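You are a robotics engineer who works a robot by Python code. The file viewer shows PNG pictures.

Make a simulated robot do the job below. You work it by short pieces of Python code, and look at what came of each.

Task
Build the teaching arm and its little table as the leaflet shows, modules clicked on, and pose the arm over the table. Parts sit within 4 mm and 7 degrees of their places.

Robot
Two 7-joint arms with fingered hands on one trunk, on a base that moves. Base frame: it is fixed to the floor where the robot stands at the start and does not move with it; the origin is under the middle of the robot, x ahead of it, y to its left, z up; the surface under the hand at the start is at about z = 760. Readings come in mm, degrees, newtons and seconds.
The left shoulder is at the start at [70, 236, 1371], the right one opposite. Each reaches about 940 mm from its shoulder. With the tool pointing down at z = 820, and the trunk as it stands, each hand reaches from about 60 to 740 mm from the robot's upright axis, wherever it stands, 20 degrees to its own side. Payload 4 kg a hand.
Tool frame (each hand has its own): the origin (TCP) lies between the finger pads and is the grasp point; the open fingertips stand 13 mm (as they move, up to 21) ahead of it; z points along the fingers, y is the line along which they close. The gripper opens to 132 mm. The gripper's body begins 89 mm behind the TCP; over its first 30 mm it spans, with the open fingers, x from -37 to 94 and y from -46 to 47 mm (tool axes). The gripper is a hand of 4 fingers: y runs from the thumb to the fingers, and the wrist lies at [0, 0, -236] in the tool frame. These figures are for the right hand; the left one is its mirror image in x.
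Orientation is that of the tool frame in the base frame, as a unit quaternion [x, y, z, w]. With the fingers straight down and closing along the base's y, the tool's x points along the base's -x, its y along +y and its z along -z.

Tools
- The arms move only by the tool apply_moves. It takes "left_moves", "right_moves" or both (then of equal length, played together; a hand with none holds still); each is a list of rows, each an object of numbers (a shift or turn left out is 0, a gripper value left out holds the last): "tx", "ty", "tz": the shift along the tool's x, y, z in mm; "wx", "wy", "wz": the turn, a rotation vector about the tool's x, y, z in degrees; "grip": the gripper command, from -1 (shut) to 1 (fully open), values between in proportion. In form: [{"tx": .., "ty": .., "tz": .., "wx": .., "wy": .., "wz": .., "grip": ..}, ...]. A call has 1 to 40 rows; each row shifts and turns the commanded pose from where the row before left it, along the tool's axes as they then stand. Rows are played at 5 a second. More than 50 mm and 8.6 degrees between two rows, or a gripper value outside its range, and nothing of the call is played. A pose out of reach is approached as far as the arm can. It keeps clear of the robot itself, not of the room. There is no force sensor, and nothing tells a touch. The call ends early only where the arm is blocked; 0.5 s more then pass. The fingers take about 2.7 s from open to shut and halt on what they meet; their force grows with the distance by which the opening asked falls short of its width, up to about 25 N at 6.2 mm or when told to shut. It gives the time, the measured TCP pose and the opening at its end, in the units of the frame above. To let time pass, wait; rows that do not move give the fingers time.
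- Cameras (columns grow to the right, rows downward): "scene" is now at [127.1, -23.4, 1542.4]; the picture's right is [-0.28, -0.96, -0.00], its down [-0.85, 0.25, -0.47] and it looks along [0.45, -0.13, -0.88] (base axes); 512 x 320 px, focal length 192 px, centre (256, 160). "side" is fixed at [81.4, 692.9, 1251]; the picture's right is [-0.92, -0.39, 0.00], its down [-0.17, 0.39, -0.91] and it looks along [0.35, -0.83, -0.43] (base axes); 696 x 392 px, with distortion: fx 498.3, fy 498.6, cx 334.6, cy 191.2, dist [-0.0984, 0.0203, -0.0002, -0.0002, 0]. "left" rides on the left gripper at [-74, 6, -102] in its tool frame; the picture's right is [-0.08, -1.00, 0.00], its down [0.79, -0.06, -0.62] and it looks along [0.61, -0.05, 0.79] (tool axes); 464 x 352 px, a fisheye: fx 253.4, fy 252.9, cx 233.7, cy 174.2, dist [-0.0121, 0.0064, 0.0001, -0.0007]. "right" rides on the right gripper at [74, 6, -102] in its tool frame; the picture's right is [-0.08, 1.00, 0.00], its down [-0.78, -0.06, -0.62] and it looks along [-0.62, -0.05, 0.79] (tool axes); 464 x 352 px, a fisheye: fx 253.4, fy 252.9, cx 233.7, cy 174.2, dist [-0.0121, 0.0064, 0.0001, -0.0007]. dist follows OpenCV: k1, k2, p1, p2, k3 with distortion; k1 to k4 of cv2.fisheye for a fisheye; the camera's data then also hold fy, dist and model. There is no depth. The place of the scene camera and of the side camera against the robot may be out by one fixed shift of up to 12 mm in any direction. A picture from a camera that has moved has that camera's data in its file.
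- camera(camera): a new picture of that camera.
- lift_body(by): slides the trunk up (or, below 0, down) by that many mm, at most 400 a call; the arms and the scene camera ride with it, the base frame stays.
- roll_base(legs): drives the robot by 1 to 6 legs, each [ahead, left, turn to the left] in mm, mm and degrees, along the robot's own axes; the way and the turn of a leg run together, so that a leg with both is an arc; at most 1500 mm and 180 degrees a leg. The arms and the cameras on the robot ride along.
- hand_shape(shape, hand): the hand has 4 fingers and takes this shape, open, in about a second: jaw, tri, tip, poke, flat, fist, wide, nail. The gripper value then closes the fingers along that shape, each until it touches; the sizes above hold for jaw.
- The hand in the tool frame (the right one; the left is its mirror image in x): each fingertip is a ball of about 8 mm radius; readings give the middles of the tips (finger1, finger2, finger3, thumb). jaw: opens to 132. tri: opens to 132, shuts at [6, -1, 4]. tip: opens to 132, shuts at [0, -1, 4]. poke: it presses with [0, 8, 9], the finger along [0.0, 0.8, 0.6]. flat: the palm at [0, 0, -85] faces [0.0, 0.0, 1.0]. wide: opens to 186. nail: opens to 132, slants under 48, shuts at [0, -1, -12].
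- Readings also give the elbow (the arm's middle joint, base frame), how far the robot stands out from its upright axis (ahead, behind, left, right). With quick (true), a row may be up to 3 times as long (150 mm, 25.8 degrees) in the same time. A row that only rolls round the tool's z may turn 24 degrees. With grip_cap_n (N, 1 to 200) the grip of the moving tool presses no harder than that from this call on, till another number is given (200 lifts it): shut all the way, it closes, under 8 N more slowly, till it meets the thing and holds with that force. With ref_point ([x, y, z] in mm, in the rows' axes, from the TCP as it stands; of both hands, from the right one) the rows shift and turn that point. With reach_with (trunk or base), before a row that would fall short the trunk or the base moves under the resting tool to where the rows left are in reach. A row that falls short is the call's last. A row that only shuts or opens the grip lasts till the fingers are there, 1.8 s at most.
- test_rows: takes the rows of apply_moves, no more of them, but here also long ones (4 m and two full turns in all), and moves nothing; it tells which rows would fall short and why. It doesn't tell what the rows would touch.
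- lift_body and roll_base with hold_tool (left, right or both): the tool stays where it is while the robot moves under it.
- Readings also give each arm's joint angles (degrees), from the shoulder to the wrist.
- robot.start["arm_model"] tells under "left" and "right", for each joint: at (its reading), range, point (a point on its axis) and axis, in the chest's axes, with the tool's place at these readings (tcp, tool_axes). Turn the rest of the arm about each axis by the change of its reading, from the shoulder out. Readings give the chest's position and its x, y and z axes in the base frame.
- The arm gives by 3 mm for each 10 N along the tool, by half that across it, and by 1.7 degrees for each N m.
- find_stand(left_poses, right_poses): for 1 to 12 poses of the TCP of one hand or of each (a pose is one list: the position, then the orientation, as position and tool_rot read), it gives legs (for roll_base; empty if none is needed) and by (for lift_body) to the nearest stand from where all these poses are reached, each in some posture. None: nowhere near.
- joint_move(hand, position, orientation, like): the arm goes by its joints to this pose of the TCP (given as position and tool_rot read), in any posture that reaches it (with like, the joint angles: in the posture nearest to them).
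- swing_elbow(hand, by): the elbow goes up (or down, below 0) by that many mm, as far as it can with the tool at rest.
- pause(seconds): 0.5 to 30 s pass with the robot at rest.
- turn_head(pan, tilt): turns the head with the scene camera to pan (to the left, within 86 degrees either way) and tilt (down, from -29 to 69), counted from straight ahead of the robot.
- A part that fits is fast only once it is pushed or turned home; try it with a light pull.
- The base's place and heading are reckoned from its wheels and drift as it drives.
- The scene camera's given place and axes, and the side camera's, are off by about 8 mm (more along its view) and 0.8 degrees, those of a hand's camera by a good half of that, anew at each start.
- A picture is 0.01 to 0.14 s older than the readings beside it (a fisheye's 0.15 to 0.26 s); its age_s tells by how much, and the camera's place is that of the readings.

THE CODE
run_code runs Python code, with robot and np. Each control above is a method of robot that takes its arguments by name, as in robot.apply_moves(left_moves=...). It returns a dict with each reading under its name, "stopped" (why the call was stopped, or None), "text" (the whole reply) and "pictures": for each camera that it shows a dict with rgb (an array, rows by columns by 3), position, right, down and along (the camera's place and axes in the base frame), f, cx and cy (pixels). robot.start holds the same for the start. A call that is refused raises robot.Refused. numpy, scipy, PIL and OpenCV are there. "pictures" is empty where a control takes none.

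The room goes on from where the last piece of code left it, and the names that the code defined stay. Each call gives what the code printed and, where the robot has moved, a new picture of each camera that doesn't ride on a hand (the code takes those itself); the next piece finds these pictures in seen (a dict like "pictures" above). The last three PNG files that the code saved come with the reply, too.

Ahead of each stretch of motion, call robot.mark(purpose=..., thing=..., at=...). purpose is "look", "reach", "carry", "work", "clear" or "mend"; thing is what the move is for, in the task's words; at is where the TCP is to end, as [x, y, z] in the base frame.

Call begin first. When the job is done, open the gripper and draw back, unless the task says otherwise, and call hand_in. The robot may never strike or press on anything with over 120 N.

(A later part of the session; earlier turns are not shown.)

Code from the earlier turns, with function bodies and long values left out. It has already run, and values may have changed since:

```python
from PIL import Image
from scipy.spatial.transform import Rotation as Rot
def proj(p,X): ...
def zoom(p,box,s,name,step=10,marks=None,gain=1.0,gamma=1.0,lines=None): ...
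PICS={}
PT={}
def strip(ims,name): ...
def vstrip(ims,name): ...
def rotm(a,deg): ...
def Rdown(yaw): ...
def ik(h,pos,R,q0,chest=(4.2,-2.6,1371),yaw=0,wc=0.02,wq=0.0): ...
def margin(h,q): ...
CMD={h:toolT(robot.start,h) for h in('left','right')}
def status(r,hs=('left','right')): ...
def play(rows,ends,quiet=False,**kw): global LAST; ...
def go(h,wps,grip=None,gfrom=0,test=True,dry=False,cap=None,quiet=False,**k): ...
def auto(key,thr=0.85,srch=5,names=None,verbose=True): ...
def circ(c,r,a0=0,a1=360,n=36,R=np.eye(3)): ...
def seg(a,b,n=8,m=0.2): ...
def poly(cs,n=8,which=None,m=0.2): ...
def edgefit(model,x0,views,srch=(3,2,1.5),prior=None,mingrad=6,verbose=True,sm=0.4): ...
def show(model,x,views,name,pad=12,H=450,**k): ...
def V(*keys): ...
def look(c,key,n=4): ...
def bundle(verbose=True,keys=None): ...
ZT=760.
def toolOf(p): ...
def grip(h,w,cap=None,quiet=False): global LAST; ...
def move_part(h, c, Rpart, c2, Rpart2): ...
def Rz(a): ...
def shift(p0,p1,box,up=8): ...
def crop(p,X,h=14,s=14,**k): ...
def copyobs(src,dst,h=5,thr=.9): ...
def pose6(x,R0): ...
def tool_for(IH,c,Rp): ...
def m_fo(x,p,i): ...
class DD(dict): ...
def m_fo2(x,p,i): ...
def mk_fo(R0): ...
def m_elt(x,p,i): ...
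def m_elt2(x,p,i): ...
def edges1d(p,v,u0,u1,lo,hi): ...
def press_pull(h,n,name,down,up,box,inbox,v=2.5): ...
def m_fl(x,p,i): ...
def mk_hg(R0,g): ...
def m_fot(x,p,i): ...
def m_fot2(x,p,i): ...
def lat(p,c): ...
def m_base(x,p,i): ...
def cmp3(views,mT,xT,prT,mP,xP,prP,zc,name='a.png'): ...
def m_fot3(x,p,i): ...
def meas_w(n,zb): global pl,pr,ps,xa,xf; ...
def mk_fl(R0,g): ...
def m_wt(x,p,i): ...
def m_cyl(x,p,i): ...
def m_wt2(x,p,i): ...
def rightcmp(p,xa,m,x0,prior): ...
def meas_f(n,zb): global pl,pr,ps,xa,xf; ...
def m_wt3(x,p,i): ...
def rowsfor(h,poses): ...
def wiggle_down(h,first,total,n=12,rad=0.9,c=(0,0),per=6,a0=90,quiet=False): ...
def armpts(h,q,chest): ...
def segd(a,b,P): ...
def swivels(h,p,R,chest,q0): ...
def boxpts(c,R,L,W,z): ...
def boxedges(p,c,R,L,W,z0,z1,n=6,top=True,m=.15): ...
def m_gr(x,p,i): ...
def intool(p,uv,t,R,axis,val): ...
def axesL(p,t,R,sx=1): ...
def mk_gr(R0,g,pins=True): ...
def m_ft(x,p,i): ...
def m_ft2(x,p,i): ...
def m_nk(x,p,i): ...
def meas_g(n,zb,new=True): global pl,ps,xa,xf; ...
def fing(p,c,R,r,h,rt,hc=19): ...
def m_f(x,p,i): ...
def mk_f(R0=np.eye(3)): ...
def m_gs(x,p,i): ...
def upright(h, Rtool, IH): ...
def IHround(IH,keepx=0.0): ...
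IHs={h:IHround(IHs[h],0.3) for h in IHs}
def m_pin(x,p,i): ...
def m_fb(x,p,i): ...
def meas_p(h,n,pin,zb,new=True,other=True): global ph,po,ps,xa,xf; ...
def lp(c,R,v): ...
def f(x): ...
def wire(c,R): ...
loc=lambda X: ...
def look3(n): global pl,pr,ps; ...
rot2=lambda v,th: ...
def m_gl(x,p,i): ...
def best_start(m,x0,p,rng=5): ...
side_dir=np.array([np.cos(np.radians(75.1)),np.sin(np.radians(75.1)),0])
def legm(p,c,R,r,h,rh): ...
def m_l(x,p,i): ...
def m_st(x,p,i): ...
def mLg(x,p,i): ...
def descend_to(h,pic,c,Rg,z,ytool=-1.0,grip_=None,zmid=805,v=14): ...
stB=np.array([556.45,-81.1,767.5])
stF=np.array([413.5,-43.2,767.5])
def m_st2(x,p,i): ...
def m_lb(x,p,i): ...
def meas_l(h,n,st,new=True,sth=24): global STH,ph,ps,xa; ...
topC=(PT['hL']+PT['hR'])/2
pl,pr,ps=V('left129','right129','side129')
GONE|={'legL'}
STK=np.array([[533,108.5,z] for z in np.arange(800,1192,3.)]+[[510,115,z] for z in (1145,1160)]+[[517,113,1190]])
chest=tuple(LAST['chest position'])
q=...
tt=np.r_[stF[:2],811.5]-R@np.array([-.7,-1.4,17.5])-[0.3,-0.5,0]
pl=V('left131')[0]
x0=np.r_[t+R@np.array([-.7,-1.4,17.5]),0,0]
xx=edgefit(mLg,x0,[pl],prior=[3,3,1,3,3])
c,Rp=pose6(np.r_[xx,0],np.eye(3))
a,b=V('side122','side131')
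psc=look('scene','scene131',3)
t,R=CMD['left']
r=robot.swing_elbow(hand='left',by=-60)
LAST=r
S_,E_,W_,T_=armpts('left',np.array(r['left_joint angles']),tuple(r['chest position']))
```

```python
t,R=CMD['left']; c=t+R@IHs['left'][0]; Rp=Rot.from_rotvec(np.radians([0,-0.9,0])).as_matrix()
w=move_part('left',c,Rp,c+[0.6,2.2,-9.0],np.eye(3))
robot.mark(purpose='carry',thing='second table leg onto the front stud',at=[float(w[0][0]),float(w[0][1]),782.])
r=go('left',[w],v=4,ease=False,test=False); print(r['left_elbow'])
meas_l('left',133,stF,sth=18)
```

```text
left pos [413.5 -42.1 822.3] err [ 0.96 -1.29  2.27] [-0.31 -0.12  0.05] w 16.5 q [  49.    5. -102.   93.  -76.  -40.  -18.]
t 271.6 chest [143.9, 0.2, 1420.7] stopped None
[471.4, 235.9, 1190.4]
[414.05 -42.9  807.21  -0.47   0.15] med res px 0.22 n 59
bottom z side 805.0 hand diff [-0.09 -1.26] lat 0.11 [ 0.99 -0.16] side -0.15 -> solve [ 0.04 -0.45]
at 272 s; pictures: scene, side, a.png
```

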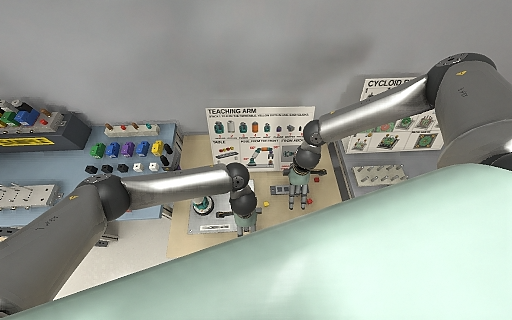

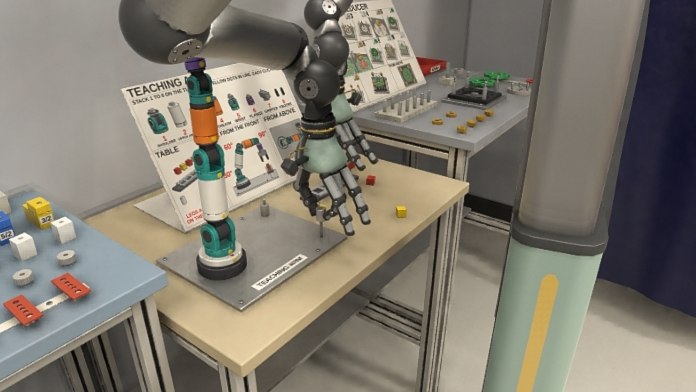

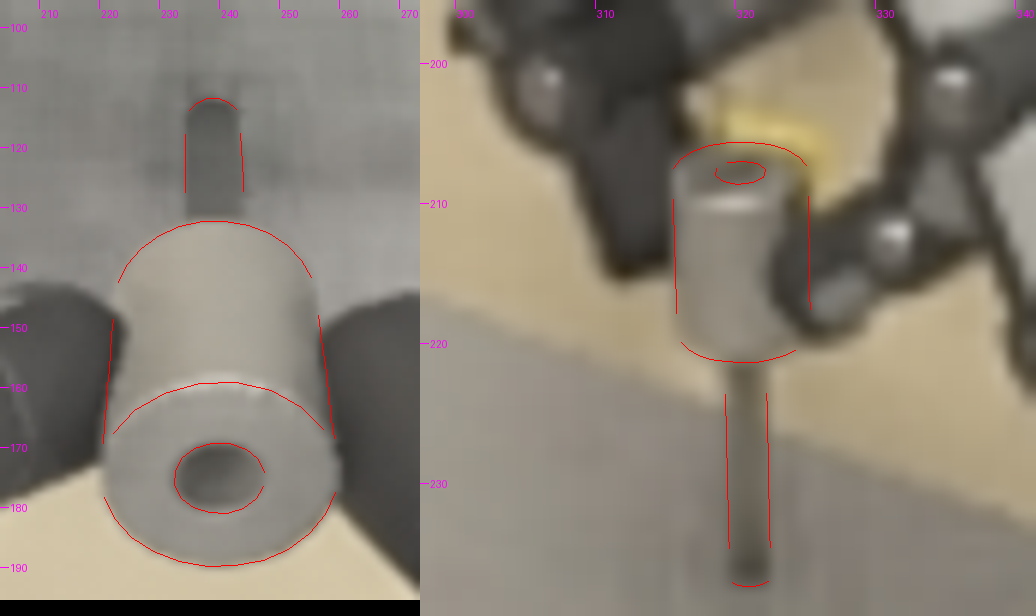

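```python
t,R=CMD['left']; p0=ph
r=go('left',[(t+[0.05,-0.6,-0.8],R),(t+[0.05,-0.6,-8],R)],v=2.2,rnd=0.3,ease=False,test=False); print(r['left_elbow'])
def clearL(r,h='left'):
    S_,E_,W_,T_=armpts(h,np.array(r[h+'_joint angles']),tuple(r['chest position'])); return round(segd(E_,W_,STK)),round(segd(S_,E_,STK))
print('clear',clearL(r))
meas_l('left',134,stF,sth=12); print('in hand',shift(p0,ph,(218,150,262,192)))
```

```text
left pos [414.  -42.8 813.9] err [ 1.41 -1.39  1.87] [-0.31 -0.12  0.05] w 16.4 q [  51.    4. -105.   92.  -72.  -38.  -19.]
t 272.9 chest [143.4, -2.0, 1421.4] stopped None
[477.9, 231.2, 1194.2]
clear (59, 125)
[414.67 -43.07 799.48  -0.66   0.04] med res px 0.23 n 60
bottom z side 798.2 hand diff [-0.65 -1.33] lat -0.43 [ 0.99 -0.16] side -0.35 -> solve [-0.42  0.08]
in hand (array([0., 0.]), 0.995)
at 273 s; pictures: scene, side, a.png
```

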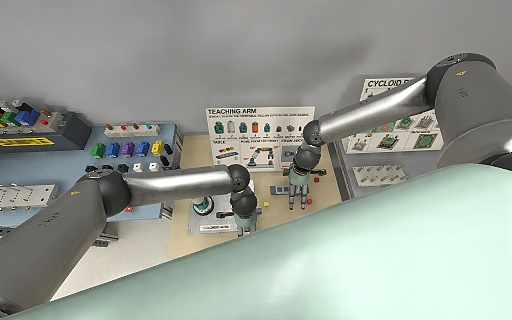

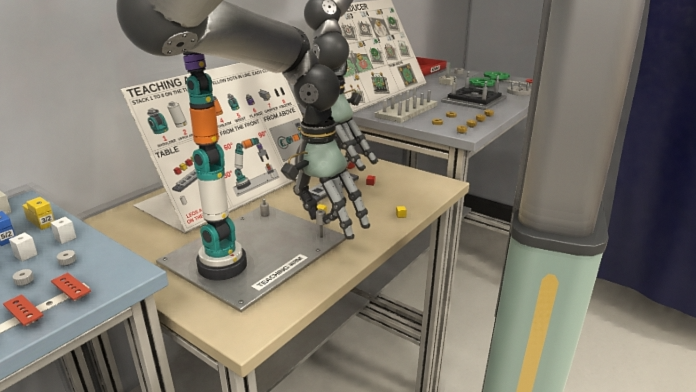

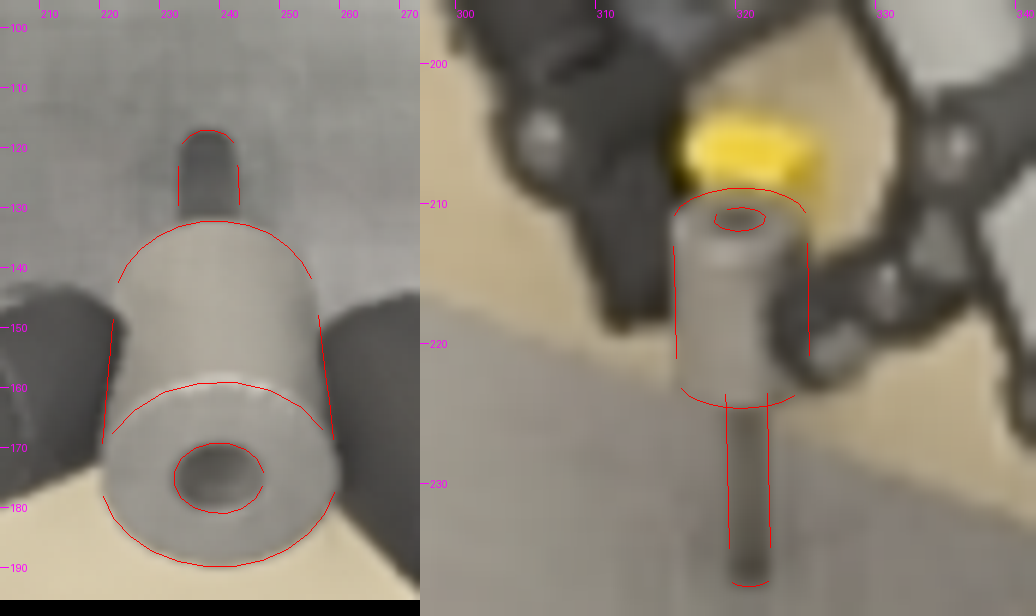

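```python
t,R=CMD['left']; p0=ph; s0=ps
r=play(*rowsfor('left',[(t+[-.2,0,-d],R) for d in (5,13,21,27,30,31)])); print(r['left_elbow'],clearL(r))
ps=look('side','side135',8); print('flange',shift(s0,ps,(184,58,208,72)))
xn=edgefit(m_lb,np.r_[stF[:2],767.8,8.7],[ps],prior=[1,1,3,.3],srch=(2,1.5,1),mingrad=3)
# way out: check the forearm's clearance beforehand
chest=tuple(r['chest position']); q=np.array(r['left_joint angles'])
for p in [(405,-41,815),(385,-30,835),(350,20,860),(335,120,900),(360,260,980),(420,340,1050)]:
    q,ep,er=ik('left',p,Rdown(75),q,chest,wq=0.05); S_,E_,W_,T_=armpts('left',q,chest); print(p,np.round(q),E_,round(segd(E_,W_,STK)),round(segd(S_,E_,STK)),round(margin('left',q)))
crop(ps,stF+[0,0,18],20,15,gamma=.8,lines=[proj(ps,a) for a,b in m_lb(xn,ps,0)]).save('a.png')
```

```text
left pos [412.9 -42.7 783.2] err [ 0.51 -1.29  2.17] [-0.4  -0.19  0.05] w 16.9 q [  49.    4. -107.   87.  -66.  -39.  -24.]
t 274.4 chest [143.2, -1.7, 1421.5] stopped None
[470.2, 229.9, 1186.4] (66, 125)
flange (array([0.  , 0.25]), 0.806)
[413.72 -43.14 767.91   8.71] med res px 0.17 n 38
(405, -41, 815) [  53.    3. -109.   93.  -71.  -38.  -16.] [ 481.49  224.81 1205.04] 58 118 13
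(385, -30, 835) [  57.    3. -113.  100.  -72.  -37.   -7.] [ 493.97  224.37 1221.79] 59 118 12
(350, 20, 860) [  62.    7. -119.  114.  -72.  -38.    4.] [ 508.38  248.48 1244.25] 81 146 12
(335, 120, 900) [  69.   21. -125.  132.  -70.  -43.    5.] [ 513.34  335.9  1285.27] 141 241 12
(360, 260, 980) [ 60.  66. -96. 143. -80. -31. -30.] [ 356.32  538.66 1332.55] 200 396 1
(420, 340, 1050) [ 73.  84. -87. 143. -83. -12. -46.] [ 276.26  577.17 1401.99] 265 405 1
at 274 s; pictures: scene, side, a.png
```

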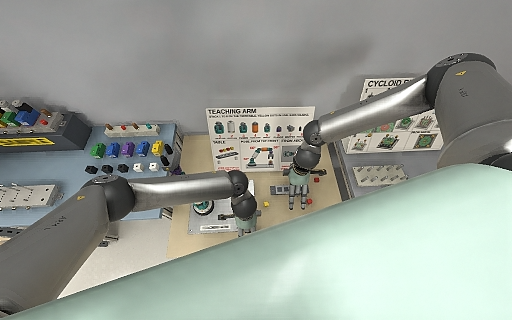

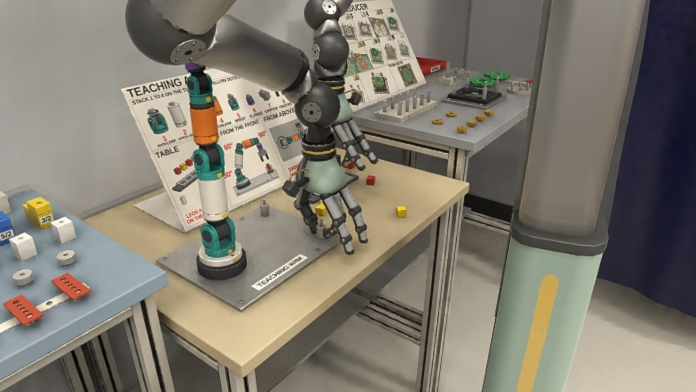

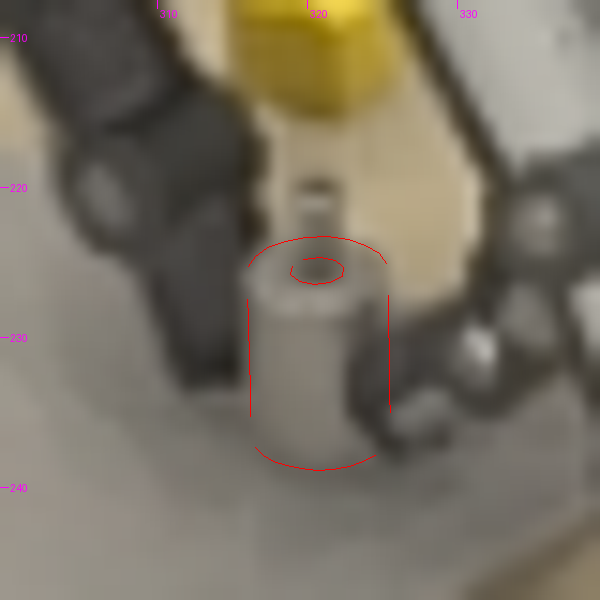

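```python
t,R=CMD['left']
robot.mark(purpose='clear',thing='second table leg',at=[590.,400.,1060.])
grip('left',36,quiet=True)
wL=[(t+side_dir*32+[0,0,6],R),((385,60,830),R),((385,170,880),R),((470,310,980),Rdown(68)),((590,400,1060),Rdown(62))]
chest=tuple(LAST['chest position']); q=np.array(LAST['left_joint angles']); cl=[]
for p,RR in wL:
    q,ep,er=ik('left',p,RR,q,chest,wq=0.02); S_,E_,W_,T_=armpts('left',q,chest); cl.append(round(segd(E_,W_,STK)))
print(cl); assert min(cl)>=62
r=go('left',wL,v=30,rnd=15)
pl=look('left','left136',8); ps=look('side','side136',12); auto('left136'); bundle(False); pl,ps=V('left136','side136')
strip([zoom(V(k)[0],(160,0,250,150),6,None,gamma=.7) for k in ('side122','side136')],'a.png')
BX=dict(shoulder=(200,222,238,258),upper=(198,175,230,220),elbow=(192,145,226,178),fore=(188,106,220,146),wrist=(186,78,215,104),flange=(186,54,208,70))
for a,b in [('side78','side83'),('side88','side104'),('side104','side113'),('side122','side136')]:
    print(a,b,{nm:shift(PICS[a],PICS[b],bx)[0][0] for nm,bx in BX.items()})
Image.fromarray(np.asarray(pl['rgb'],np.uint8)).resize((928,704),Image.BICUBIC).save('b.png')
```

```text
[66, 94, 136, 204, 315]
left pos [ 590.9  401.3 1059.4] err [ 0.9  1.3 -0.6] [-0.12  0.2   0.26] w 36.1 q [  97.   70. -108.  110.  -79.   -1.  -78.]
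t 281.6 chest [143.5, 1.5, 1421.0] stopped None
left136 Lcu(0.96 1.7,-0.9)
side78 side83 {'shoulder': np.float64(0.0), 'upper': np.float64(0.0), 'elbow': np.float64(0.0), 'fore': np.float64(0.0), 'wrist': np.float64(0.0), 'flange': np.float64(-0.25)}
side88 side104 {'shoulder': np.float64(0.0), 'upper': np.float64(-0.125), 'elbow': np.float64(-0.25), 'fore': np.float64(-0.75), 'wrist': np.float64(-1.125), 'flange': np.float64(-1.625)}
side104 side113 {'shoulder': np.float64(0.0), 'upper': np.float64(0.0), 'elbow': np.float64(0.125), 'fore': np.float64(0.125), 'wrist': np.float64(0.375), 'flange': np.float64(0.625)}
side122 side136 {'shoulder': np.float64(0.0), 'upper': np.float64(0.0), 'elbow': np.float64(0.0), 'fore': np.float64(0.0), 'wrist': np.float64(0.0), 'flange': np.float64(-2.125)}
at 282 s; pictures: scene, side, a.png, b.png
```

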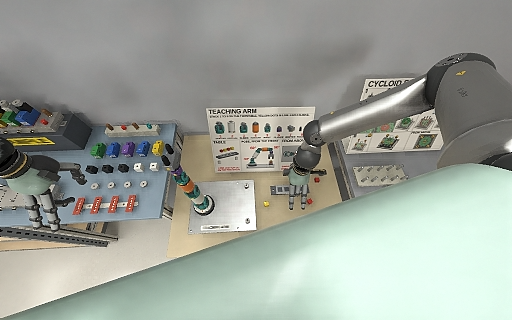

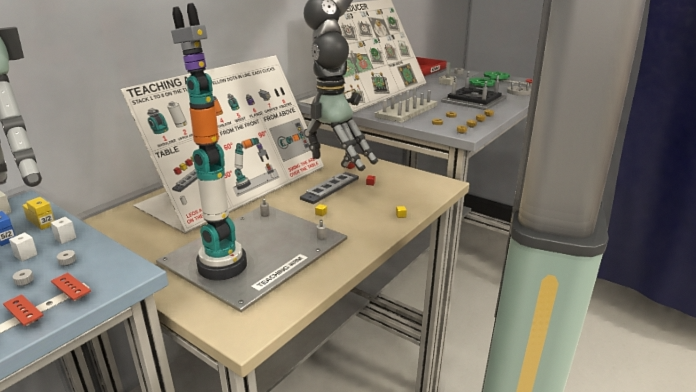

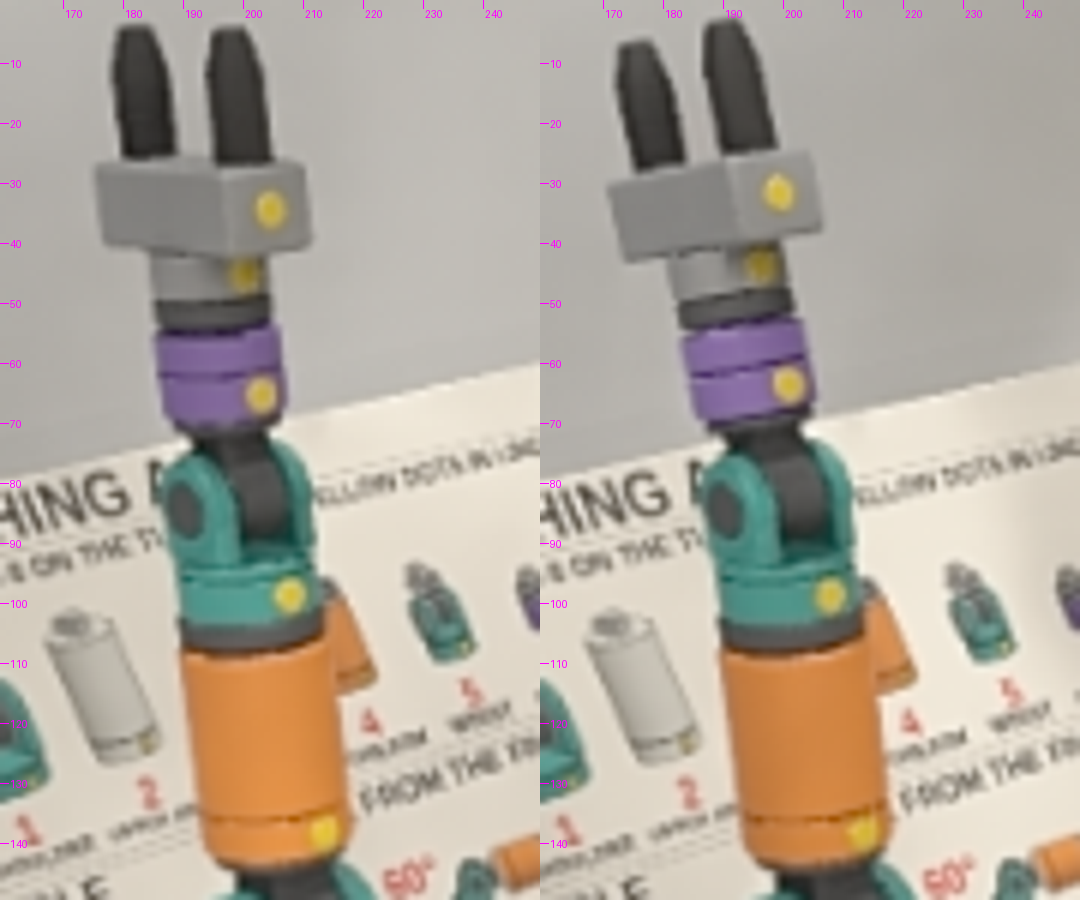

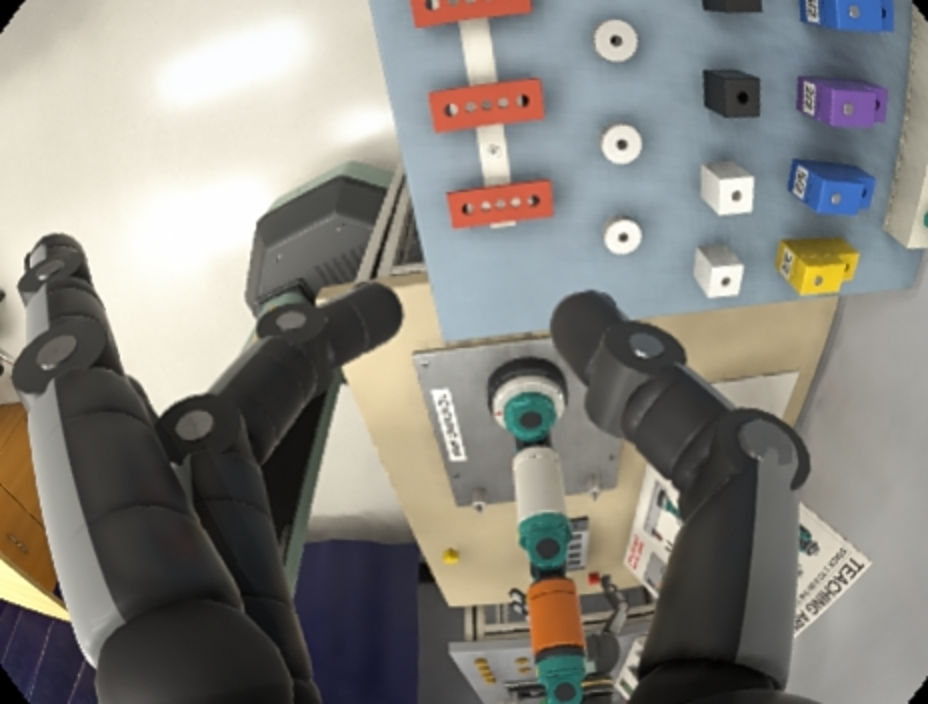

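```python
pr=look('right','right137',8); auto('right137'); bundle(False); pr=V('right137')[0]
def sq(c,R,x,y,z,a,b=None):
    b=b or a; return [c+R@np.array([x+sx*a/2,y+sy*b/2,z]) for sx,sy in((1,-1),(1,1),(-1,1),(-1,-1))]
def topm(p,c,R,g,holes=(1,-1),sides=(-58,58),far=False):
    Lr,W,L,pk,pit,hs,rh,zb,zr=g; o=[]; P=lambda x,y,z:c+R@np.array([x,y,z],float)
    for s in(1,-1):
        for a,b in sides if isinstance(sides[0],tuple) else [sides]: o.append(seg(P(a,s*W/2,zr),P(b,s*W/2,zr),max(3,int((b-a)/6)),.05))
        o.append(seg(P(s*Lr/2,-W/2,zr),P(s*Lr/2,W/2,zr),6,.12))
    if far: return o+[seg(P(L/2,-W/2,zb),P(L/2,W/2,zb),4,.15),seg(P(-L/2,-W/2,zb),P(-L/2,W/2,zb),4,.15)]
    for k in range(4): o+=poly(sq(c,R,(k-1.5)*pit,0,zr,pk),n=4,m=.2)
    for s in holes:
        o.append(circ(P(s*hs/2,0,zb),rh,0,360,12,R)); o+=[seg(P(s*(Lr/2+6),t_*W/2,zb),P(s*(L/2-2),t_*W/2,zb),3,.1) for t_ in(1,-1)]
    o.append(seg(P(L/2,-W/2,zb),P(L/2,W/2,zb),6,.15))
    return o
def m_top(x,p,i): return topm(p,np.array([x[0],x[1],ZT]),Rz(x[2]),x[3:12],far=p['name']=='side')
xt=edgefit(m_top,[topC[0],topC[1],75,124,40,175,20.5,30,148,3.4,8,13],[pr,V('side136')[0]],srch=(3,2,1.5),prior=[3,3,2,4,3,5,2,1,2,1,1,1])
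zoom(pr,(150,0,310,215),5,'a.png',gamma=.8,lines=[proj(pr,a) for a,b in m_top(xt,pr,0)])
show(m_top,xt,V('side136'),'b.png',H=900)
```

```text
right137 k1(0.96 0.7,0.5) k2(0.93 0.4,0.1) k3(0.96 0.5,0.2) k4(0.95 0.1,-0.1) hL(0.97 0.7,0.6) Lsw(0.90 0.3,0.8) L90(0.91 0.5,0.9) Llg(0.96 0.6,1.6)
[ 488.34 -260.59   75.14  124.32   39.89  168.97   19.87   30.01  148.09    3.53    7.65   12.26] med res px 0.10 n 197
at 282 s; pictures: a.png, b.png
```

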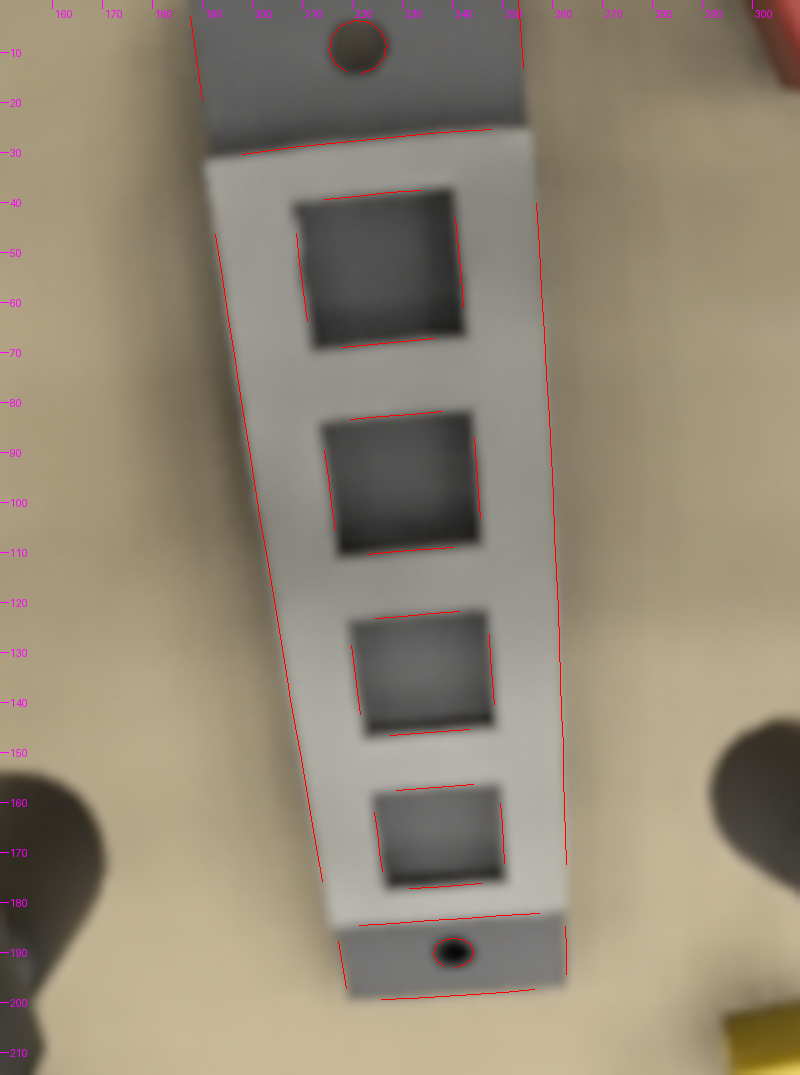

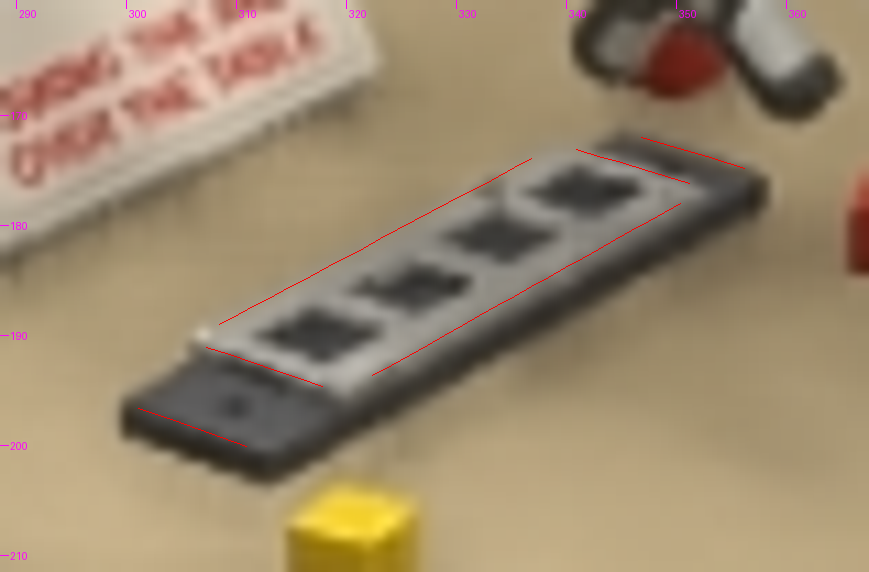

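```python
TG=tuple(xt[3:12])
def mk_top(R0,**k):
    def m(x,p,i):
        c,R=pose6(x,R0); return topm(p,c,R,TG,**k)
    return m
Rg=Rdown(xt[2]); Rg=Rg@rotm([1,0,0],-1.2); print('tip heights',(Rg@np.array([0,28,4.5]))[2],(Rg@np.array([0,-30,3.0]))[2])
robot.mark(purpose='reach',thing='table top',at=[float(xt[0]),float(xt[1]),773.])
r=descend_to('right',pr,xt,Rg,773.2,ytool=-1.2,grip_=54,zmid=800,v=13)
pr=look('right','right138',6); auto('right138'); bundle(False); pr=V('right138')[0]; t,R=toolOf(pr)
mT=mk_top(Rz(xt[2]),holes=(1,),sides=((-58,-15),(15,58)))
x0=best_start(mT,np.r_[xt[:2],ZT,0,0,0],pr,3); xx=edgefit(mT,x0,[pr],prior=[3,3,3,1,1,1]); c,Rp=pose6(xx,Rz(xt[2])); print('in tool',R.T@(c-t),[np.round(Rp.T@(t+R@np.array(f)-c),1) for f in r['right_fingertips']])
zoom(pr,(120,0,340,270),4,'a.png',gamma=.7,lines=[proj(pr,a) for a,b in mT(xx,pr,0)])
```

```text
tip heights -3.91262531890281 -3.6276146469252453
right pos [ 487.8 -259.1  774.6] err [1.64 0.04 2.12] [ 0.07 -0.72 -0.42] w 53.7 q [  64.   45. -123.   99.  -40.  -25.  -27.]
t 283.2 chest [143.2, 1.8, 1421.1] stopped None
right138 k1(0.95 -0.1,0.0) k2(0.93 -0.2,-0.2) k3(0.93 -0.2,0.4) k4(0.94 -0.4,-0.1) hL(0.86 0.1,0.5) Lgr(0.92 -0.7,1.4) Llg(0.96 -0.2,0.6)
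[ 488.47 -260.48  759.92   -0.11    0.03    0.01] med res px 0.12 n 126
in tool [ 0.83 -1.11 14.13] [array([-21.7, 102.5,  28.7]), array([ 1.7, 35.5,  9.6]), array([ 23.9, 102.3,  27.5]), array([  0.8, -35.6,  11. ])]
at 283 s; pictures: scene, side, a.png
```

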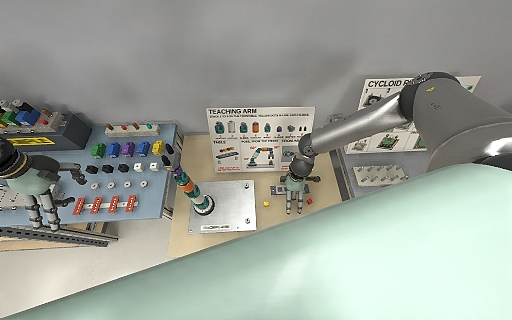

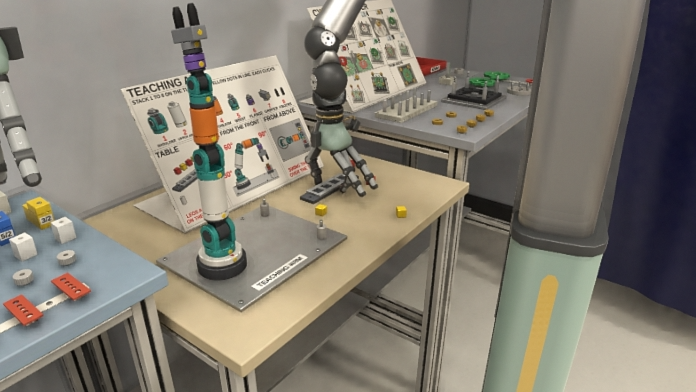

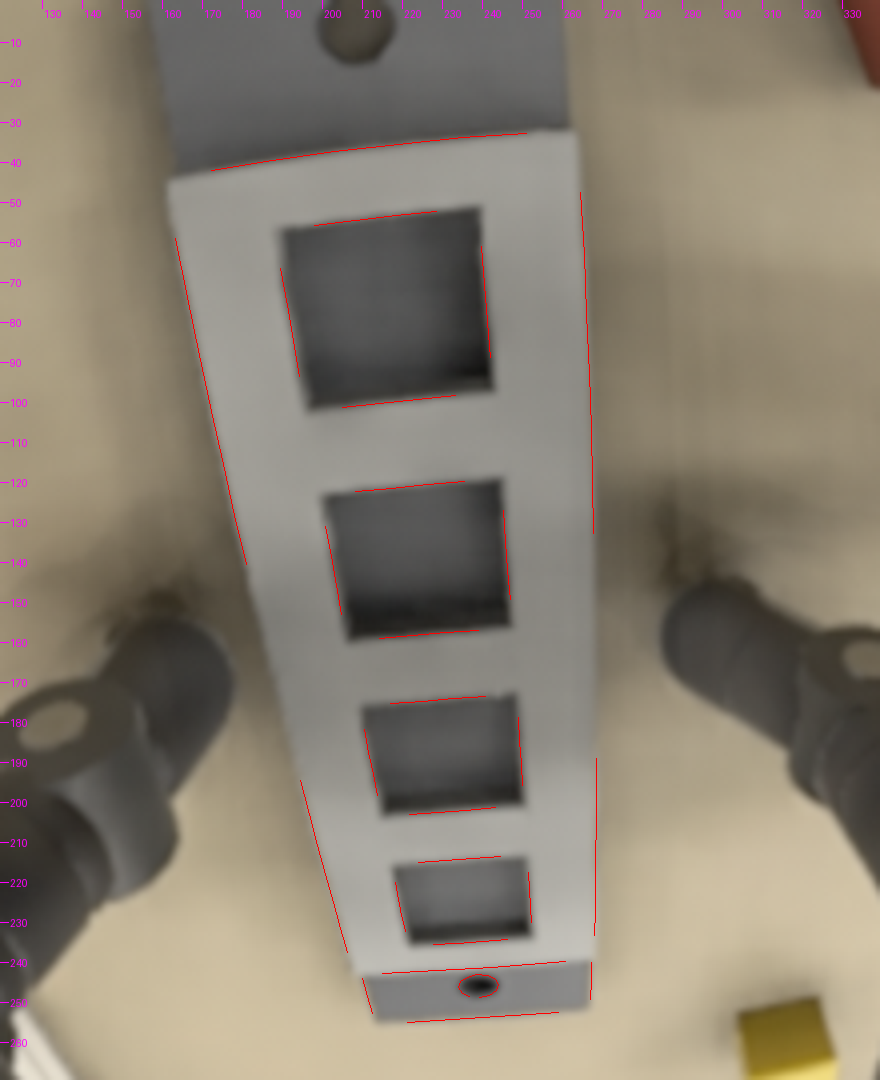

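```python
t,R=CMD['right']
go('right',[(t+R@[0.8,0,0]+[0,0,-1.8],R@rotm([1,0,0],-0.6))],v=3,ease=False,test=False)
r=grip('right',32,cap=15)
p0=look('right','right139',3)
GONE|={'k1','k2','k3','k4','hL','hR'}
robot.mark(purpose='carry',thing='table top onto the two studs',at=[485.,-62.,804.])
t,R=CMD['right']; r=go('right',[(t+[0,0,45],R)],v=9,test=False)
pr=look('right','right140',6); ps=look('side','side140',8); auto('right140'); bundle(False); pr,ps=V('right140','side140'); t,R=toolOf(pr)
print('in hand',shift(p0,pr,(185,45,250,105)),shift(p0,pr,(208,205,268,256)))
x0=best_start(mT,np.r_[t+R@[0,-1.2,12.5],0,0,0],pr,3); xx=edgefit(mT,x0,[pr],prior=[3,3,3,3,3,2],srch=(4,3,2,1.5)); c,Rp=pose6(xx,Rz(xt[2])); IHT=(R.T@(c-t),R.T@Rp); print(IHT,[np.round(Rp.T@(t+R@np.array(f)-c),1) for f in r['right_fingertips']])
zoom(pr,(120,0,340,270),4,'a.png',gamma=.7,lines=[proj(pr,a) for a,b in mT(xx,pr,0)])
```

```text
right pos [ 488.1 -259.2  774.8] err [2.15 0.71 4.12] [ 0.05 -0.91 -0.42] w 53.8 q [  64.   45. -123.   99.  -40.  -24.  -26.]
t 283.9 chest [143.4, 2.5, 1422.9] stopped None
right pos [ 489.5 -260.2  774.5] err [ 3.55 -0.29  3.82] [-0.08 -1.3  -0.51] w 38.1 q [  64.   45. -123.   99.  -40.  -24.  -26.]
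t 285.0 chest [144.1, 1.9, 1422.1] stopped None
[[22.9, 101.6, -13.4], [-0.2, 24.0, 5.8], [-22.7, 101.7, -11.9], [0.0, -33.3, 4.6]]
right pos [ 487.8 -259.9  818.1] err [1.85 0.01 2.42] [ 0.18 -0.52 -0.35] w 35.9 q [  68.   48. -122.  106.  -46.  -25.  -23.]
t 286.8 chest [144.6, 1.5, 1422.0] stopped None
right140 Lsw(0.87 0.3,1.4) Lfo(0.86 1.5,1.1) Llg(0.95 1.2,1.3)
in hand (array([-0.5, -1.5]), 0.992) (array([-0.25,  4.  ]), 0.932)
[ 488.96 -261.25  802.98    3.31   -0.46   -0.29] med res px 0.20 n 126
(array([ 0.58, -2.77, 13.38]), array([[-1.  ,  0.  ,  0.05],
       [ 0.  ,  1.  ,  0.02],
       [-0.05,  0.02, -1.  ]])) [array([-21.7,  87.1,  14.4]), array([ 0.8, 25.1,  8.2]), array([25.3, 85.6, 13.1]), array([  1.1, -27.6,   9. ])]
at 287 s; pictures: scene, side, a.png
```

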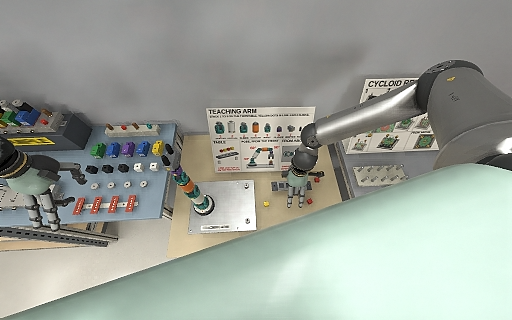

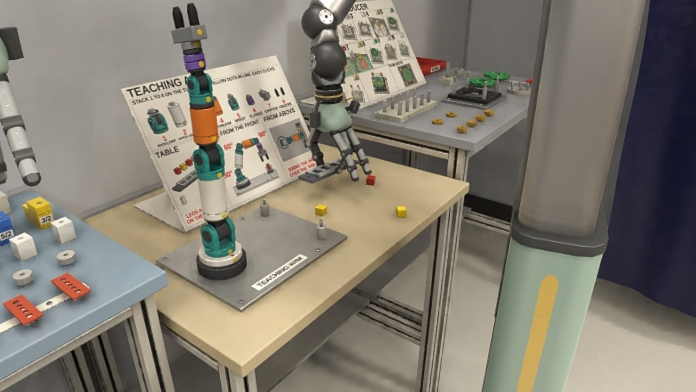

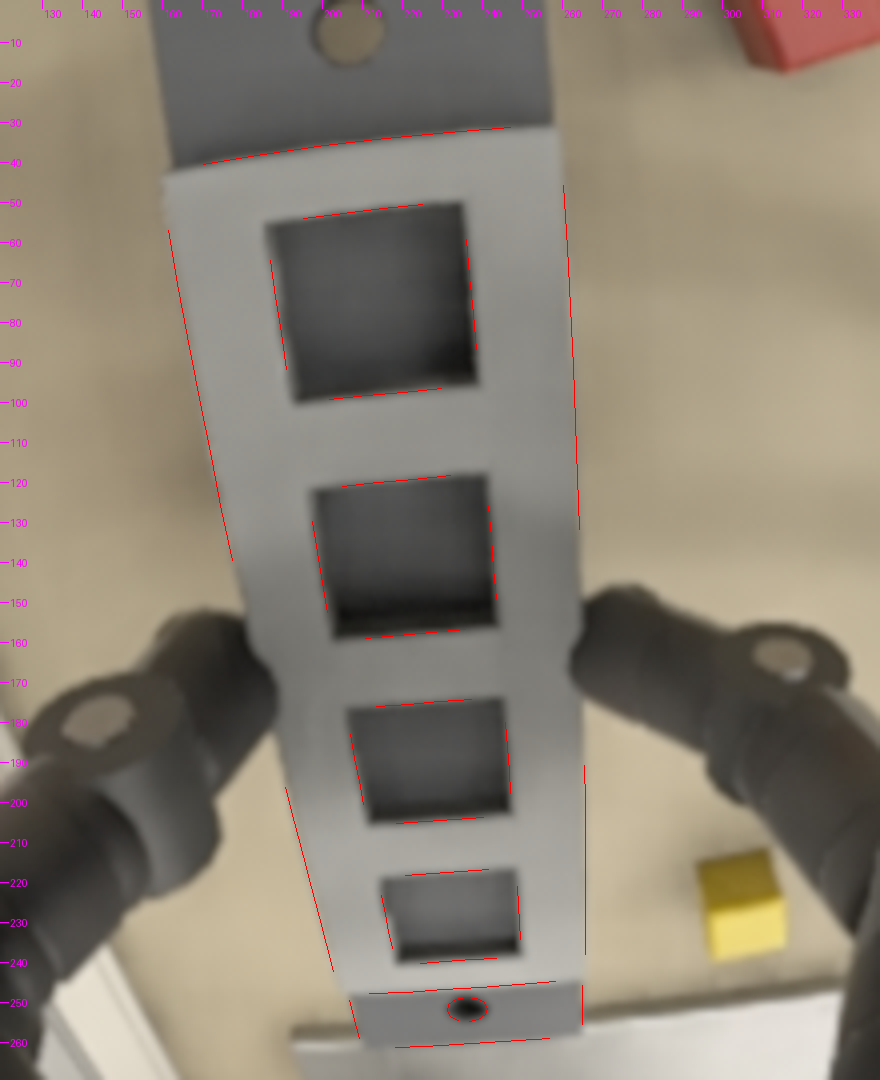

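```python
stC=(stB+stF)/2; hS=np.degrees(np.arctan2(*(stB-stF)[1::-1])); print(stC,hS)
tt,Rt=tool_for(IHT,np.r_[stC[:2],813.5],Rz(hS)); Rt=Rot.from_rotvec(np.radians([-0.35,0.35,0.2])).as_matrix()@Rt; tt=tt-[1.8,-0.8,2.3]
t,R=CMD['right']; Rm=Rz(-45)@R
r=go('right',[((487,-240,845),Rz(-8)@R),((486,-160,858),Rm),(tt+[0,-14,14],Rt),(tt,Rt)],v=25,w=7,rnd=20)
pr=look('right','right141',8); ps=look('side','side141',12); pl=look('left','left141',8); auto('right141'); copyobs('left136','left141'); bundle(False); pr,ps,pl=V('right141','side141','left141'); t,R=toolOf(pr)
print('in hand',shift(PICS['right140'],pr,(185,45,250,105)),shift(PICS['right140'],pr,(208,210,268,260)))
mT=mk_top(Rz(hS),holes=(1,),sides=((-58,-15),(15,58)))
c=t+R@IHT[0]; x0=np.r_[c,np.degrees(Rot.from_matrix(R@IHT[1]@Rz(hS).T).as_rotvec())]; print(x0)
xx=edgefit(mT,x0,[pr],prior=[3,3,3,3,3,2],srch=(4,3,2,1.5))
Image.fromarray(np.asarray(pr['rgb'],np.uint8)).resize((928,704),Image.BICUBIC).save('a.png')
zoom(ps,(240,170,345,250),10,'b.png',gamma=.8)
```

```text
[484.98 -62.15 767.5 ] -14.849061648734587
right pos [486.4 -60.6 827.2] err [ 1.32 -1.37  2.62] [ 0.21 -0.49 -0.24] w 35.9 q [  58.   22. -104.   98.  -66.  -30.   87.]
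t 290.8 chest [144.4, 3.3, 1421.1] stopped None
right141 
in hand (array([ 0.12, -0.5 ]), 0.967) (array([ 0.  , -0.25]), 0.949)
[484.48 -62.92 813.78  -0.07  -0.13  -0.04]
[484.58 -62.84 813.71   0.23  -0.33  -0.06] med res px 0.18 n 123
at 291 s; pictures: scene, side, a.png, b.png
```

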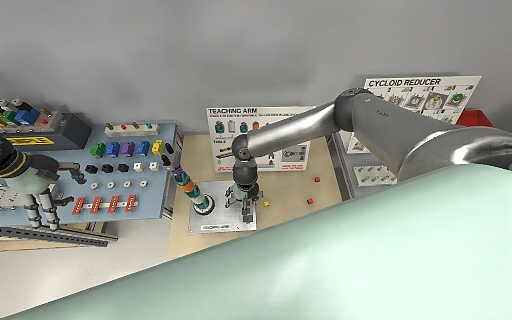

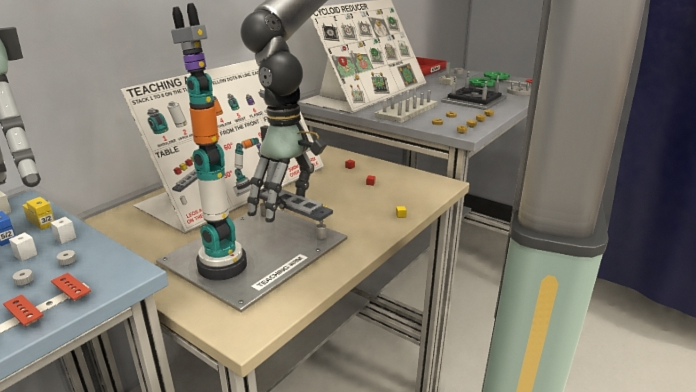

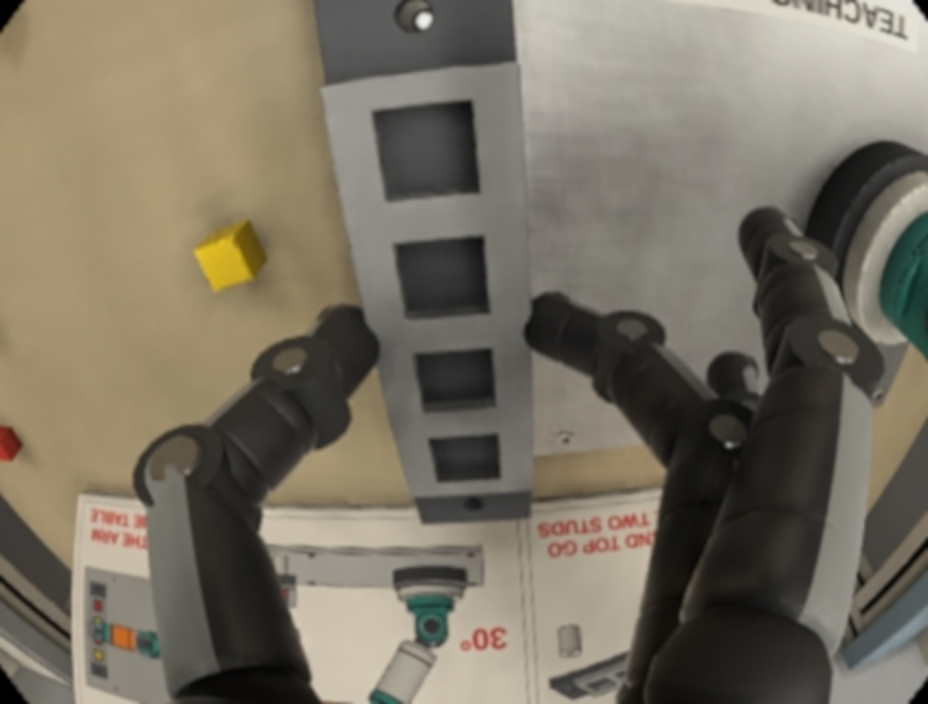

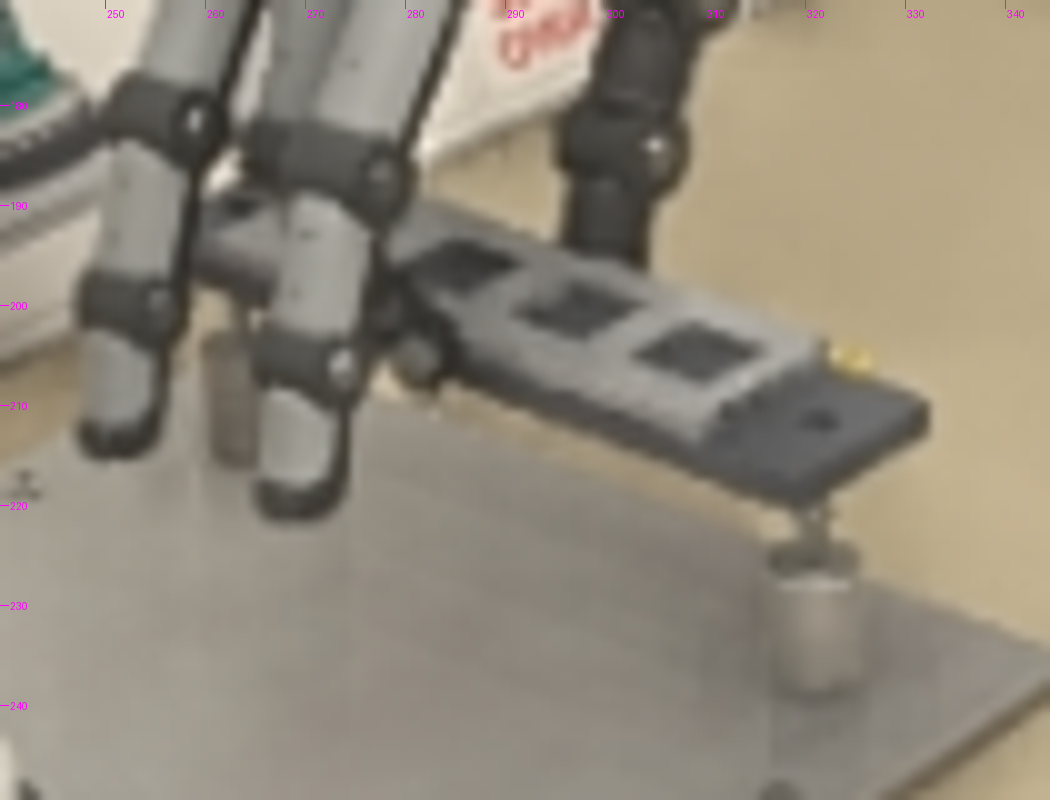

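```python
tipF=np.r_[stF[:2],803.]; 
ims=[zoom(pr,(190,0,226,24),18,None,gamma=.8,marks=proj(pr,np.array([tipF]))),crop(pr,PT['sBR'],12,18,marks=proj(pr,np.array([PT['sBR']]))),crop(pr,PT['sBL'],12,18,marks=proj(pr,np.array([PT['sBL']]))),crop(pr,PT['y1'],24,9,marks=proj(pr,np.array([PT['y1']])))]
vstrip([strip(ims[:2],None),strip(ims[2:],None)],'a.png')
print(proj(pr,np.array([tipF,PT['sBR'],PT['sBL'],PT['y1']])))
c,Rp=pose6(xx,Rz(hS)); hF=c+Rp@[-74.05,0,7.65]; hB=c+Rp@[74.05,0,7.65]; print(hF,hB,proj(pr,np.array([hF,hB])),proj(ps,np.array([hF,hB])))
strip([crop(ps,np.r_[stB[:2],805],16,18,gamma=.7,lines=[proj(ps,np.array([stB,stB+[0,0,54]]))]),crop(ps,np.r_[stF[:2],805],16,18,gamma=.7,lines=[proj(ps,np.array([stF,stF+[0,0,54]]))]),crop(pl,np.r_[stC[:2],805],45,6,gamma=.7)],'b.png')
```

```text
[[211.4    9.12]
 [281.62 217.59]
 [438.23 196.76]
 [111.43 130.29]]
[412.98 -43.82 821.03] [556.09 -81.93 821.69] [[206.3    7.01]
 [236.39 252.1 ]] [[320.88 211.42]
 [263.31 190.28]]
at 291 s; pictures: a.png, b.png
```

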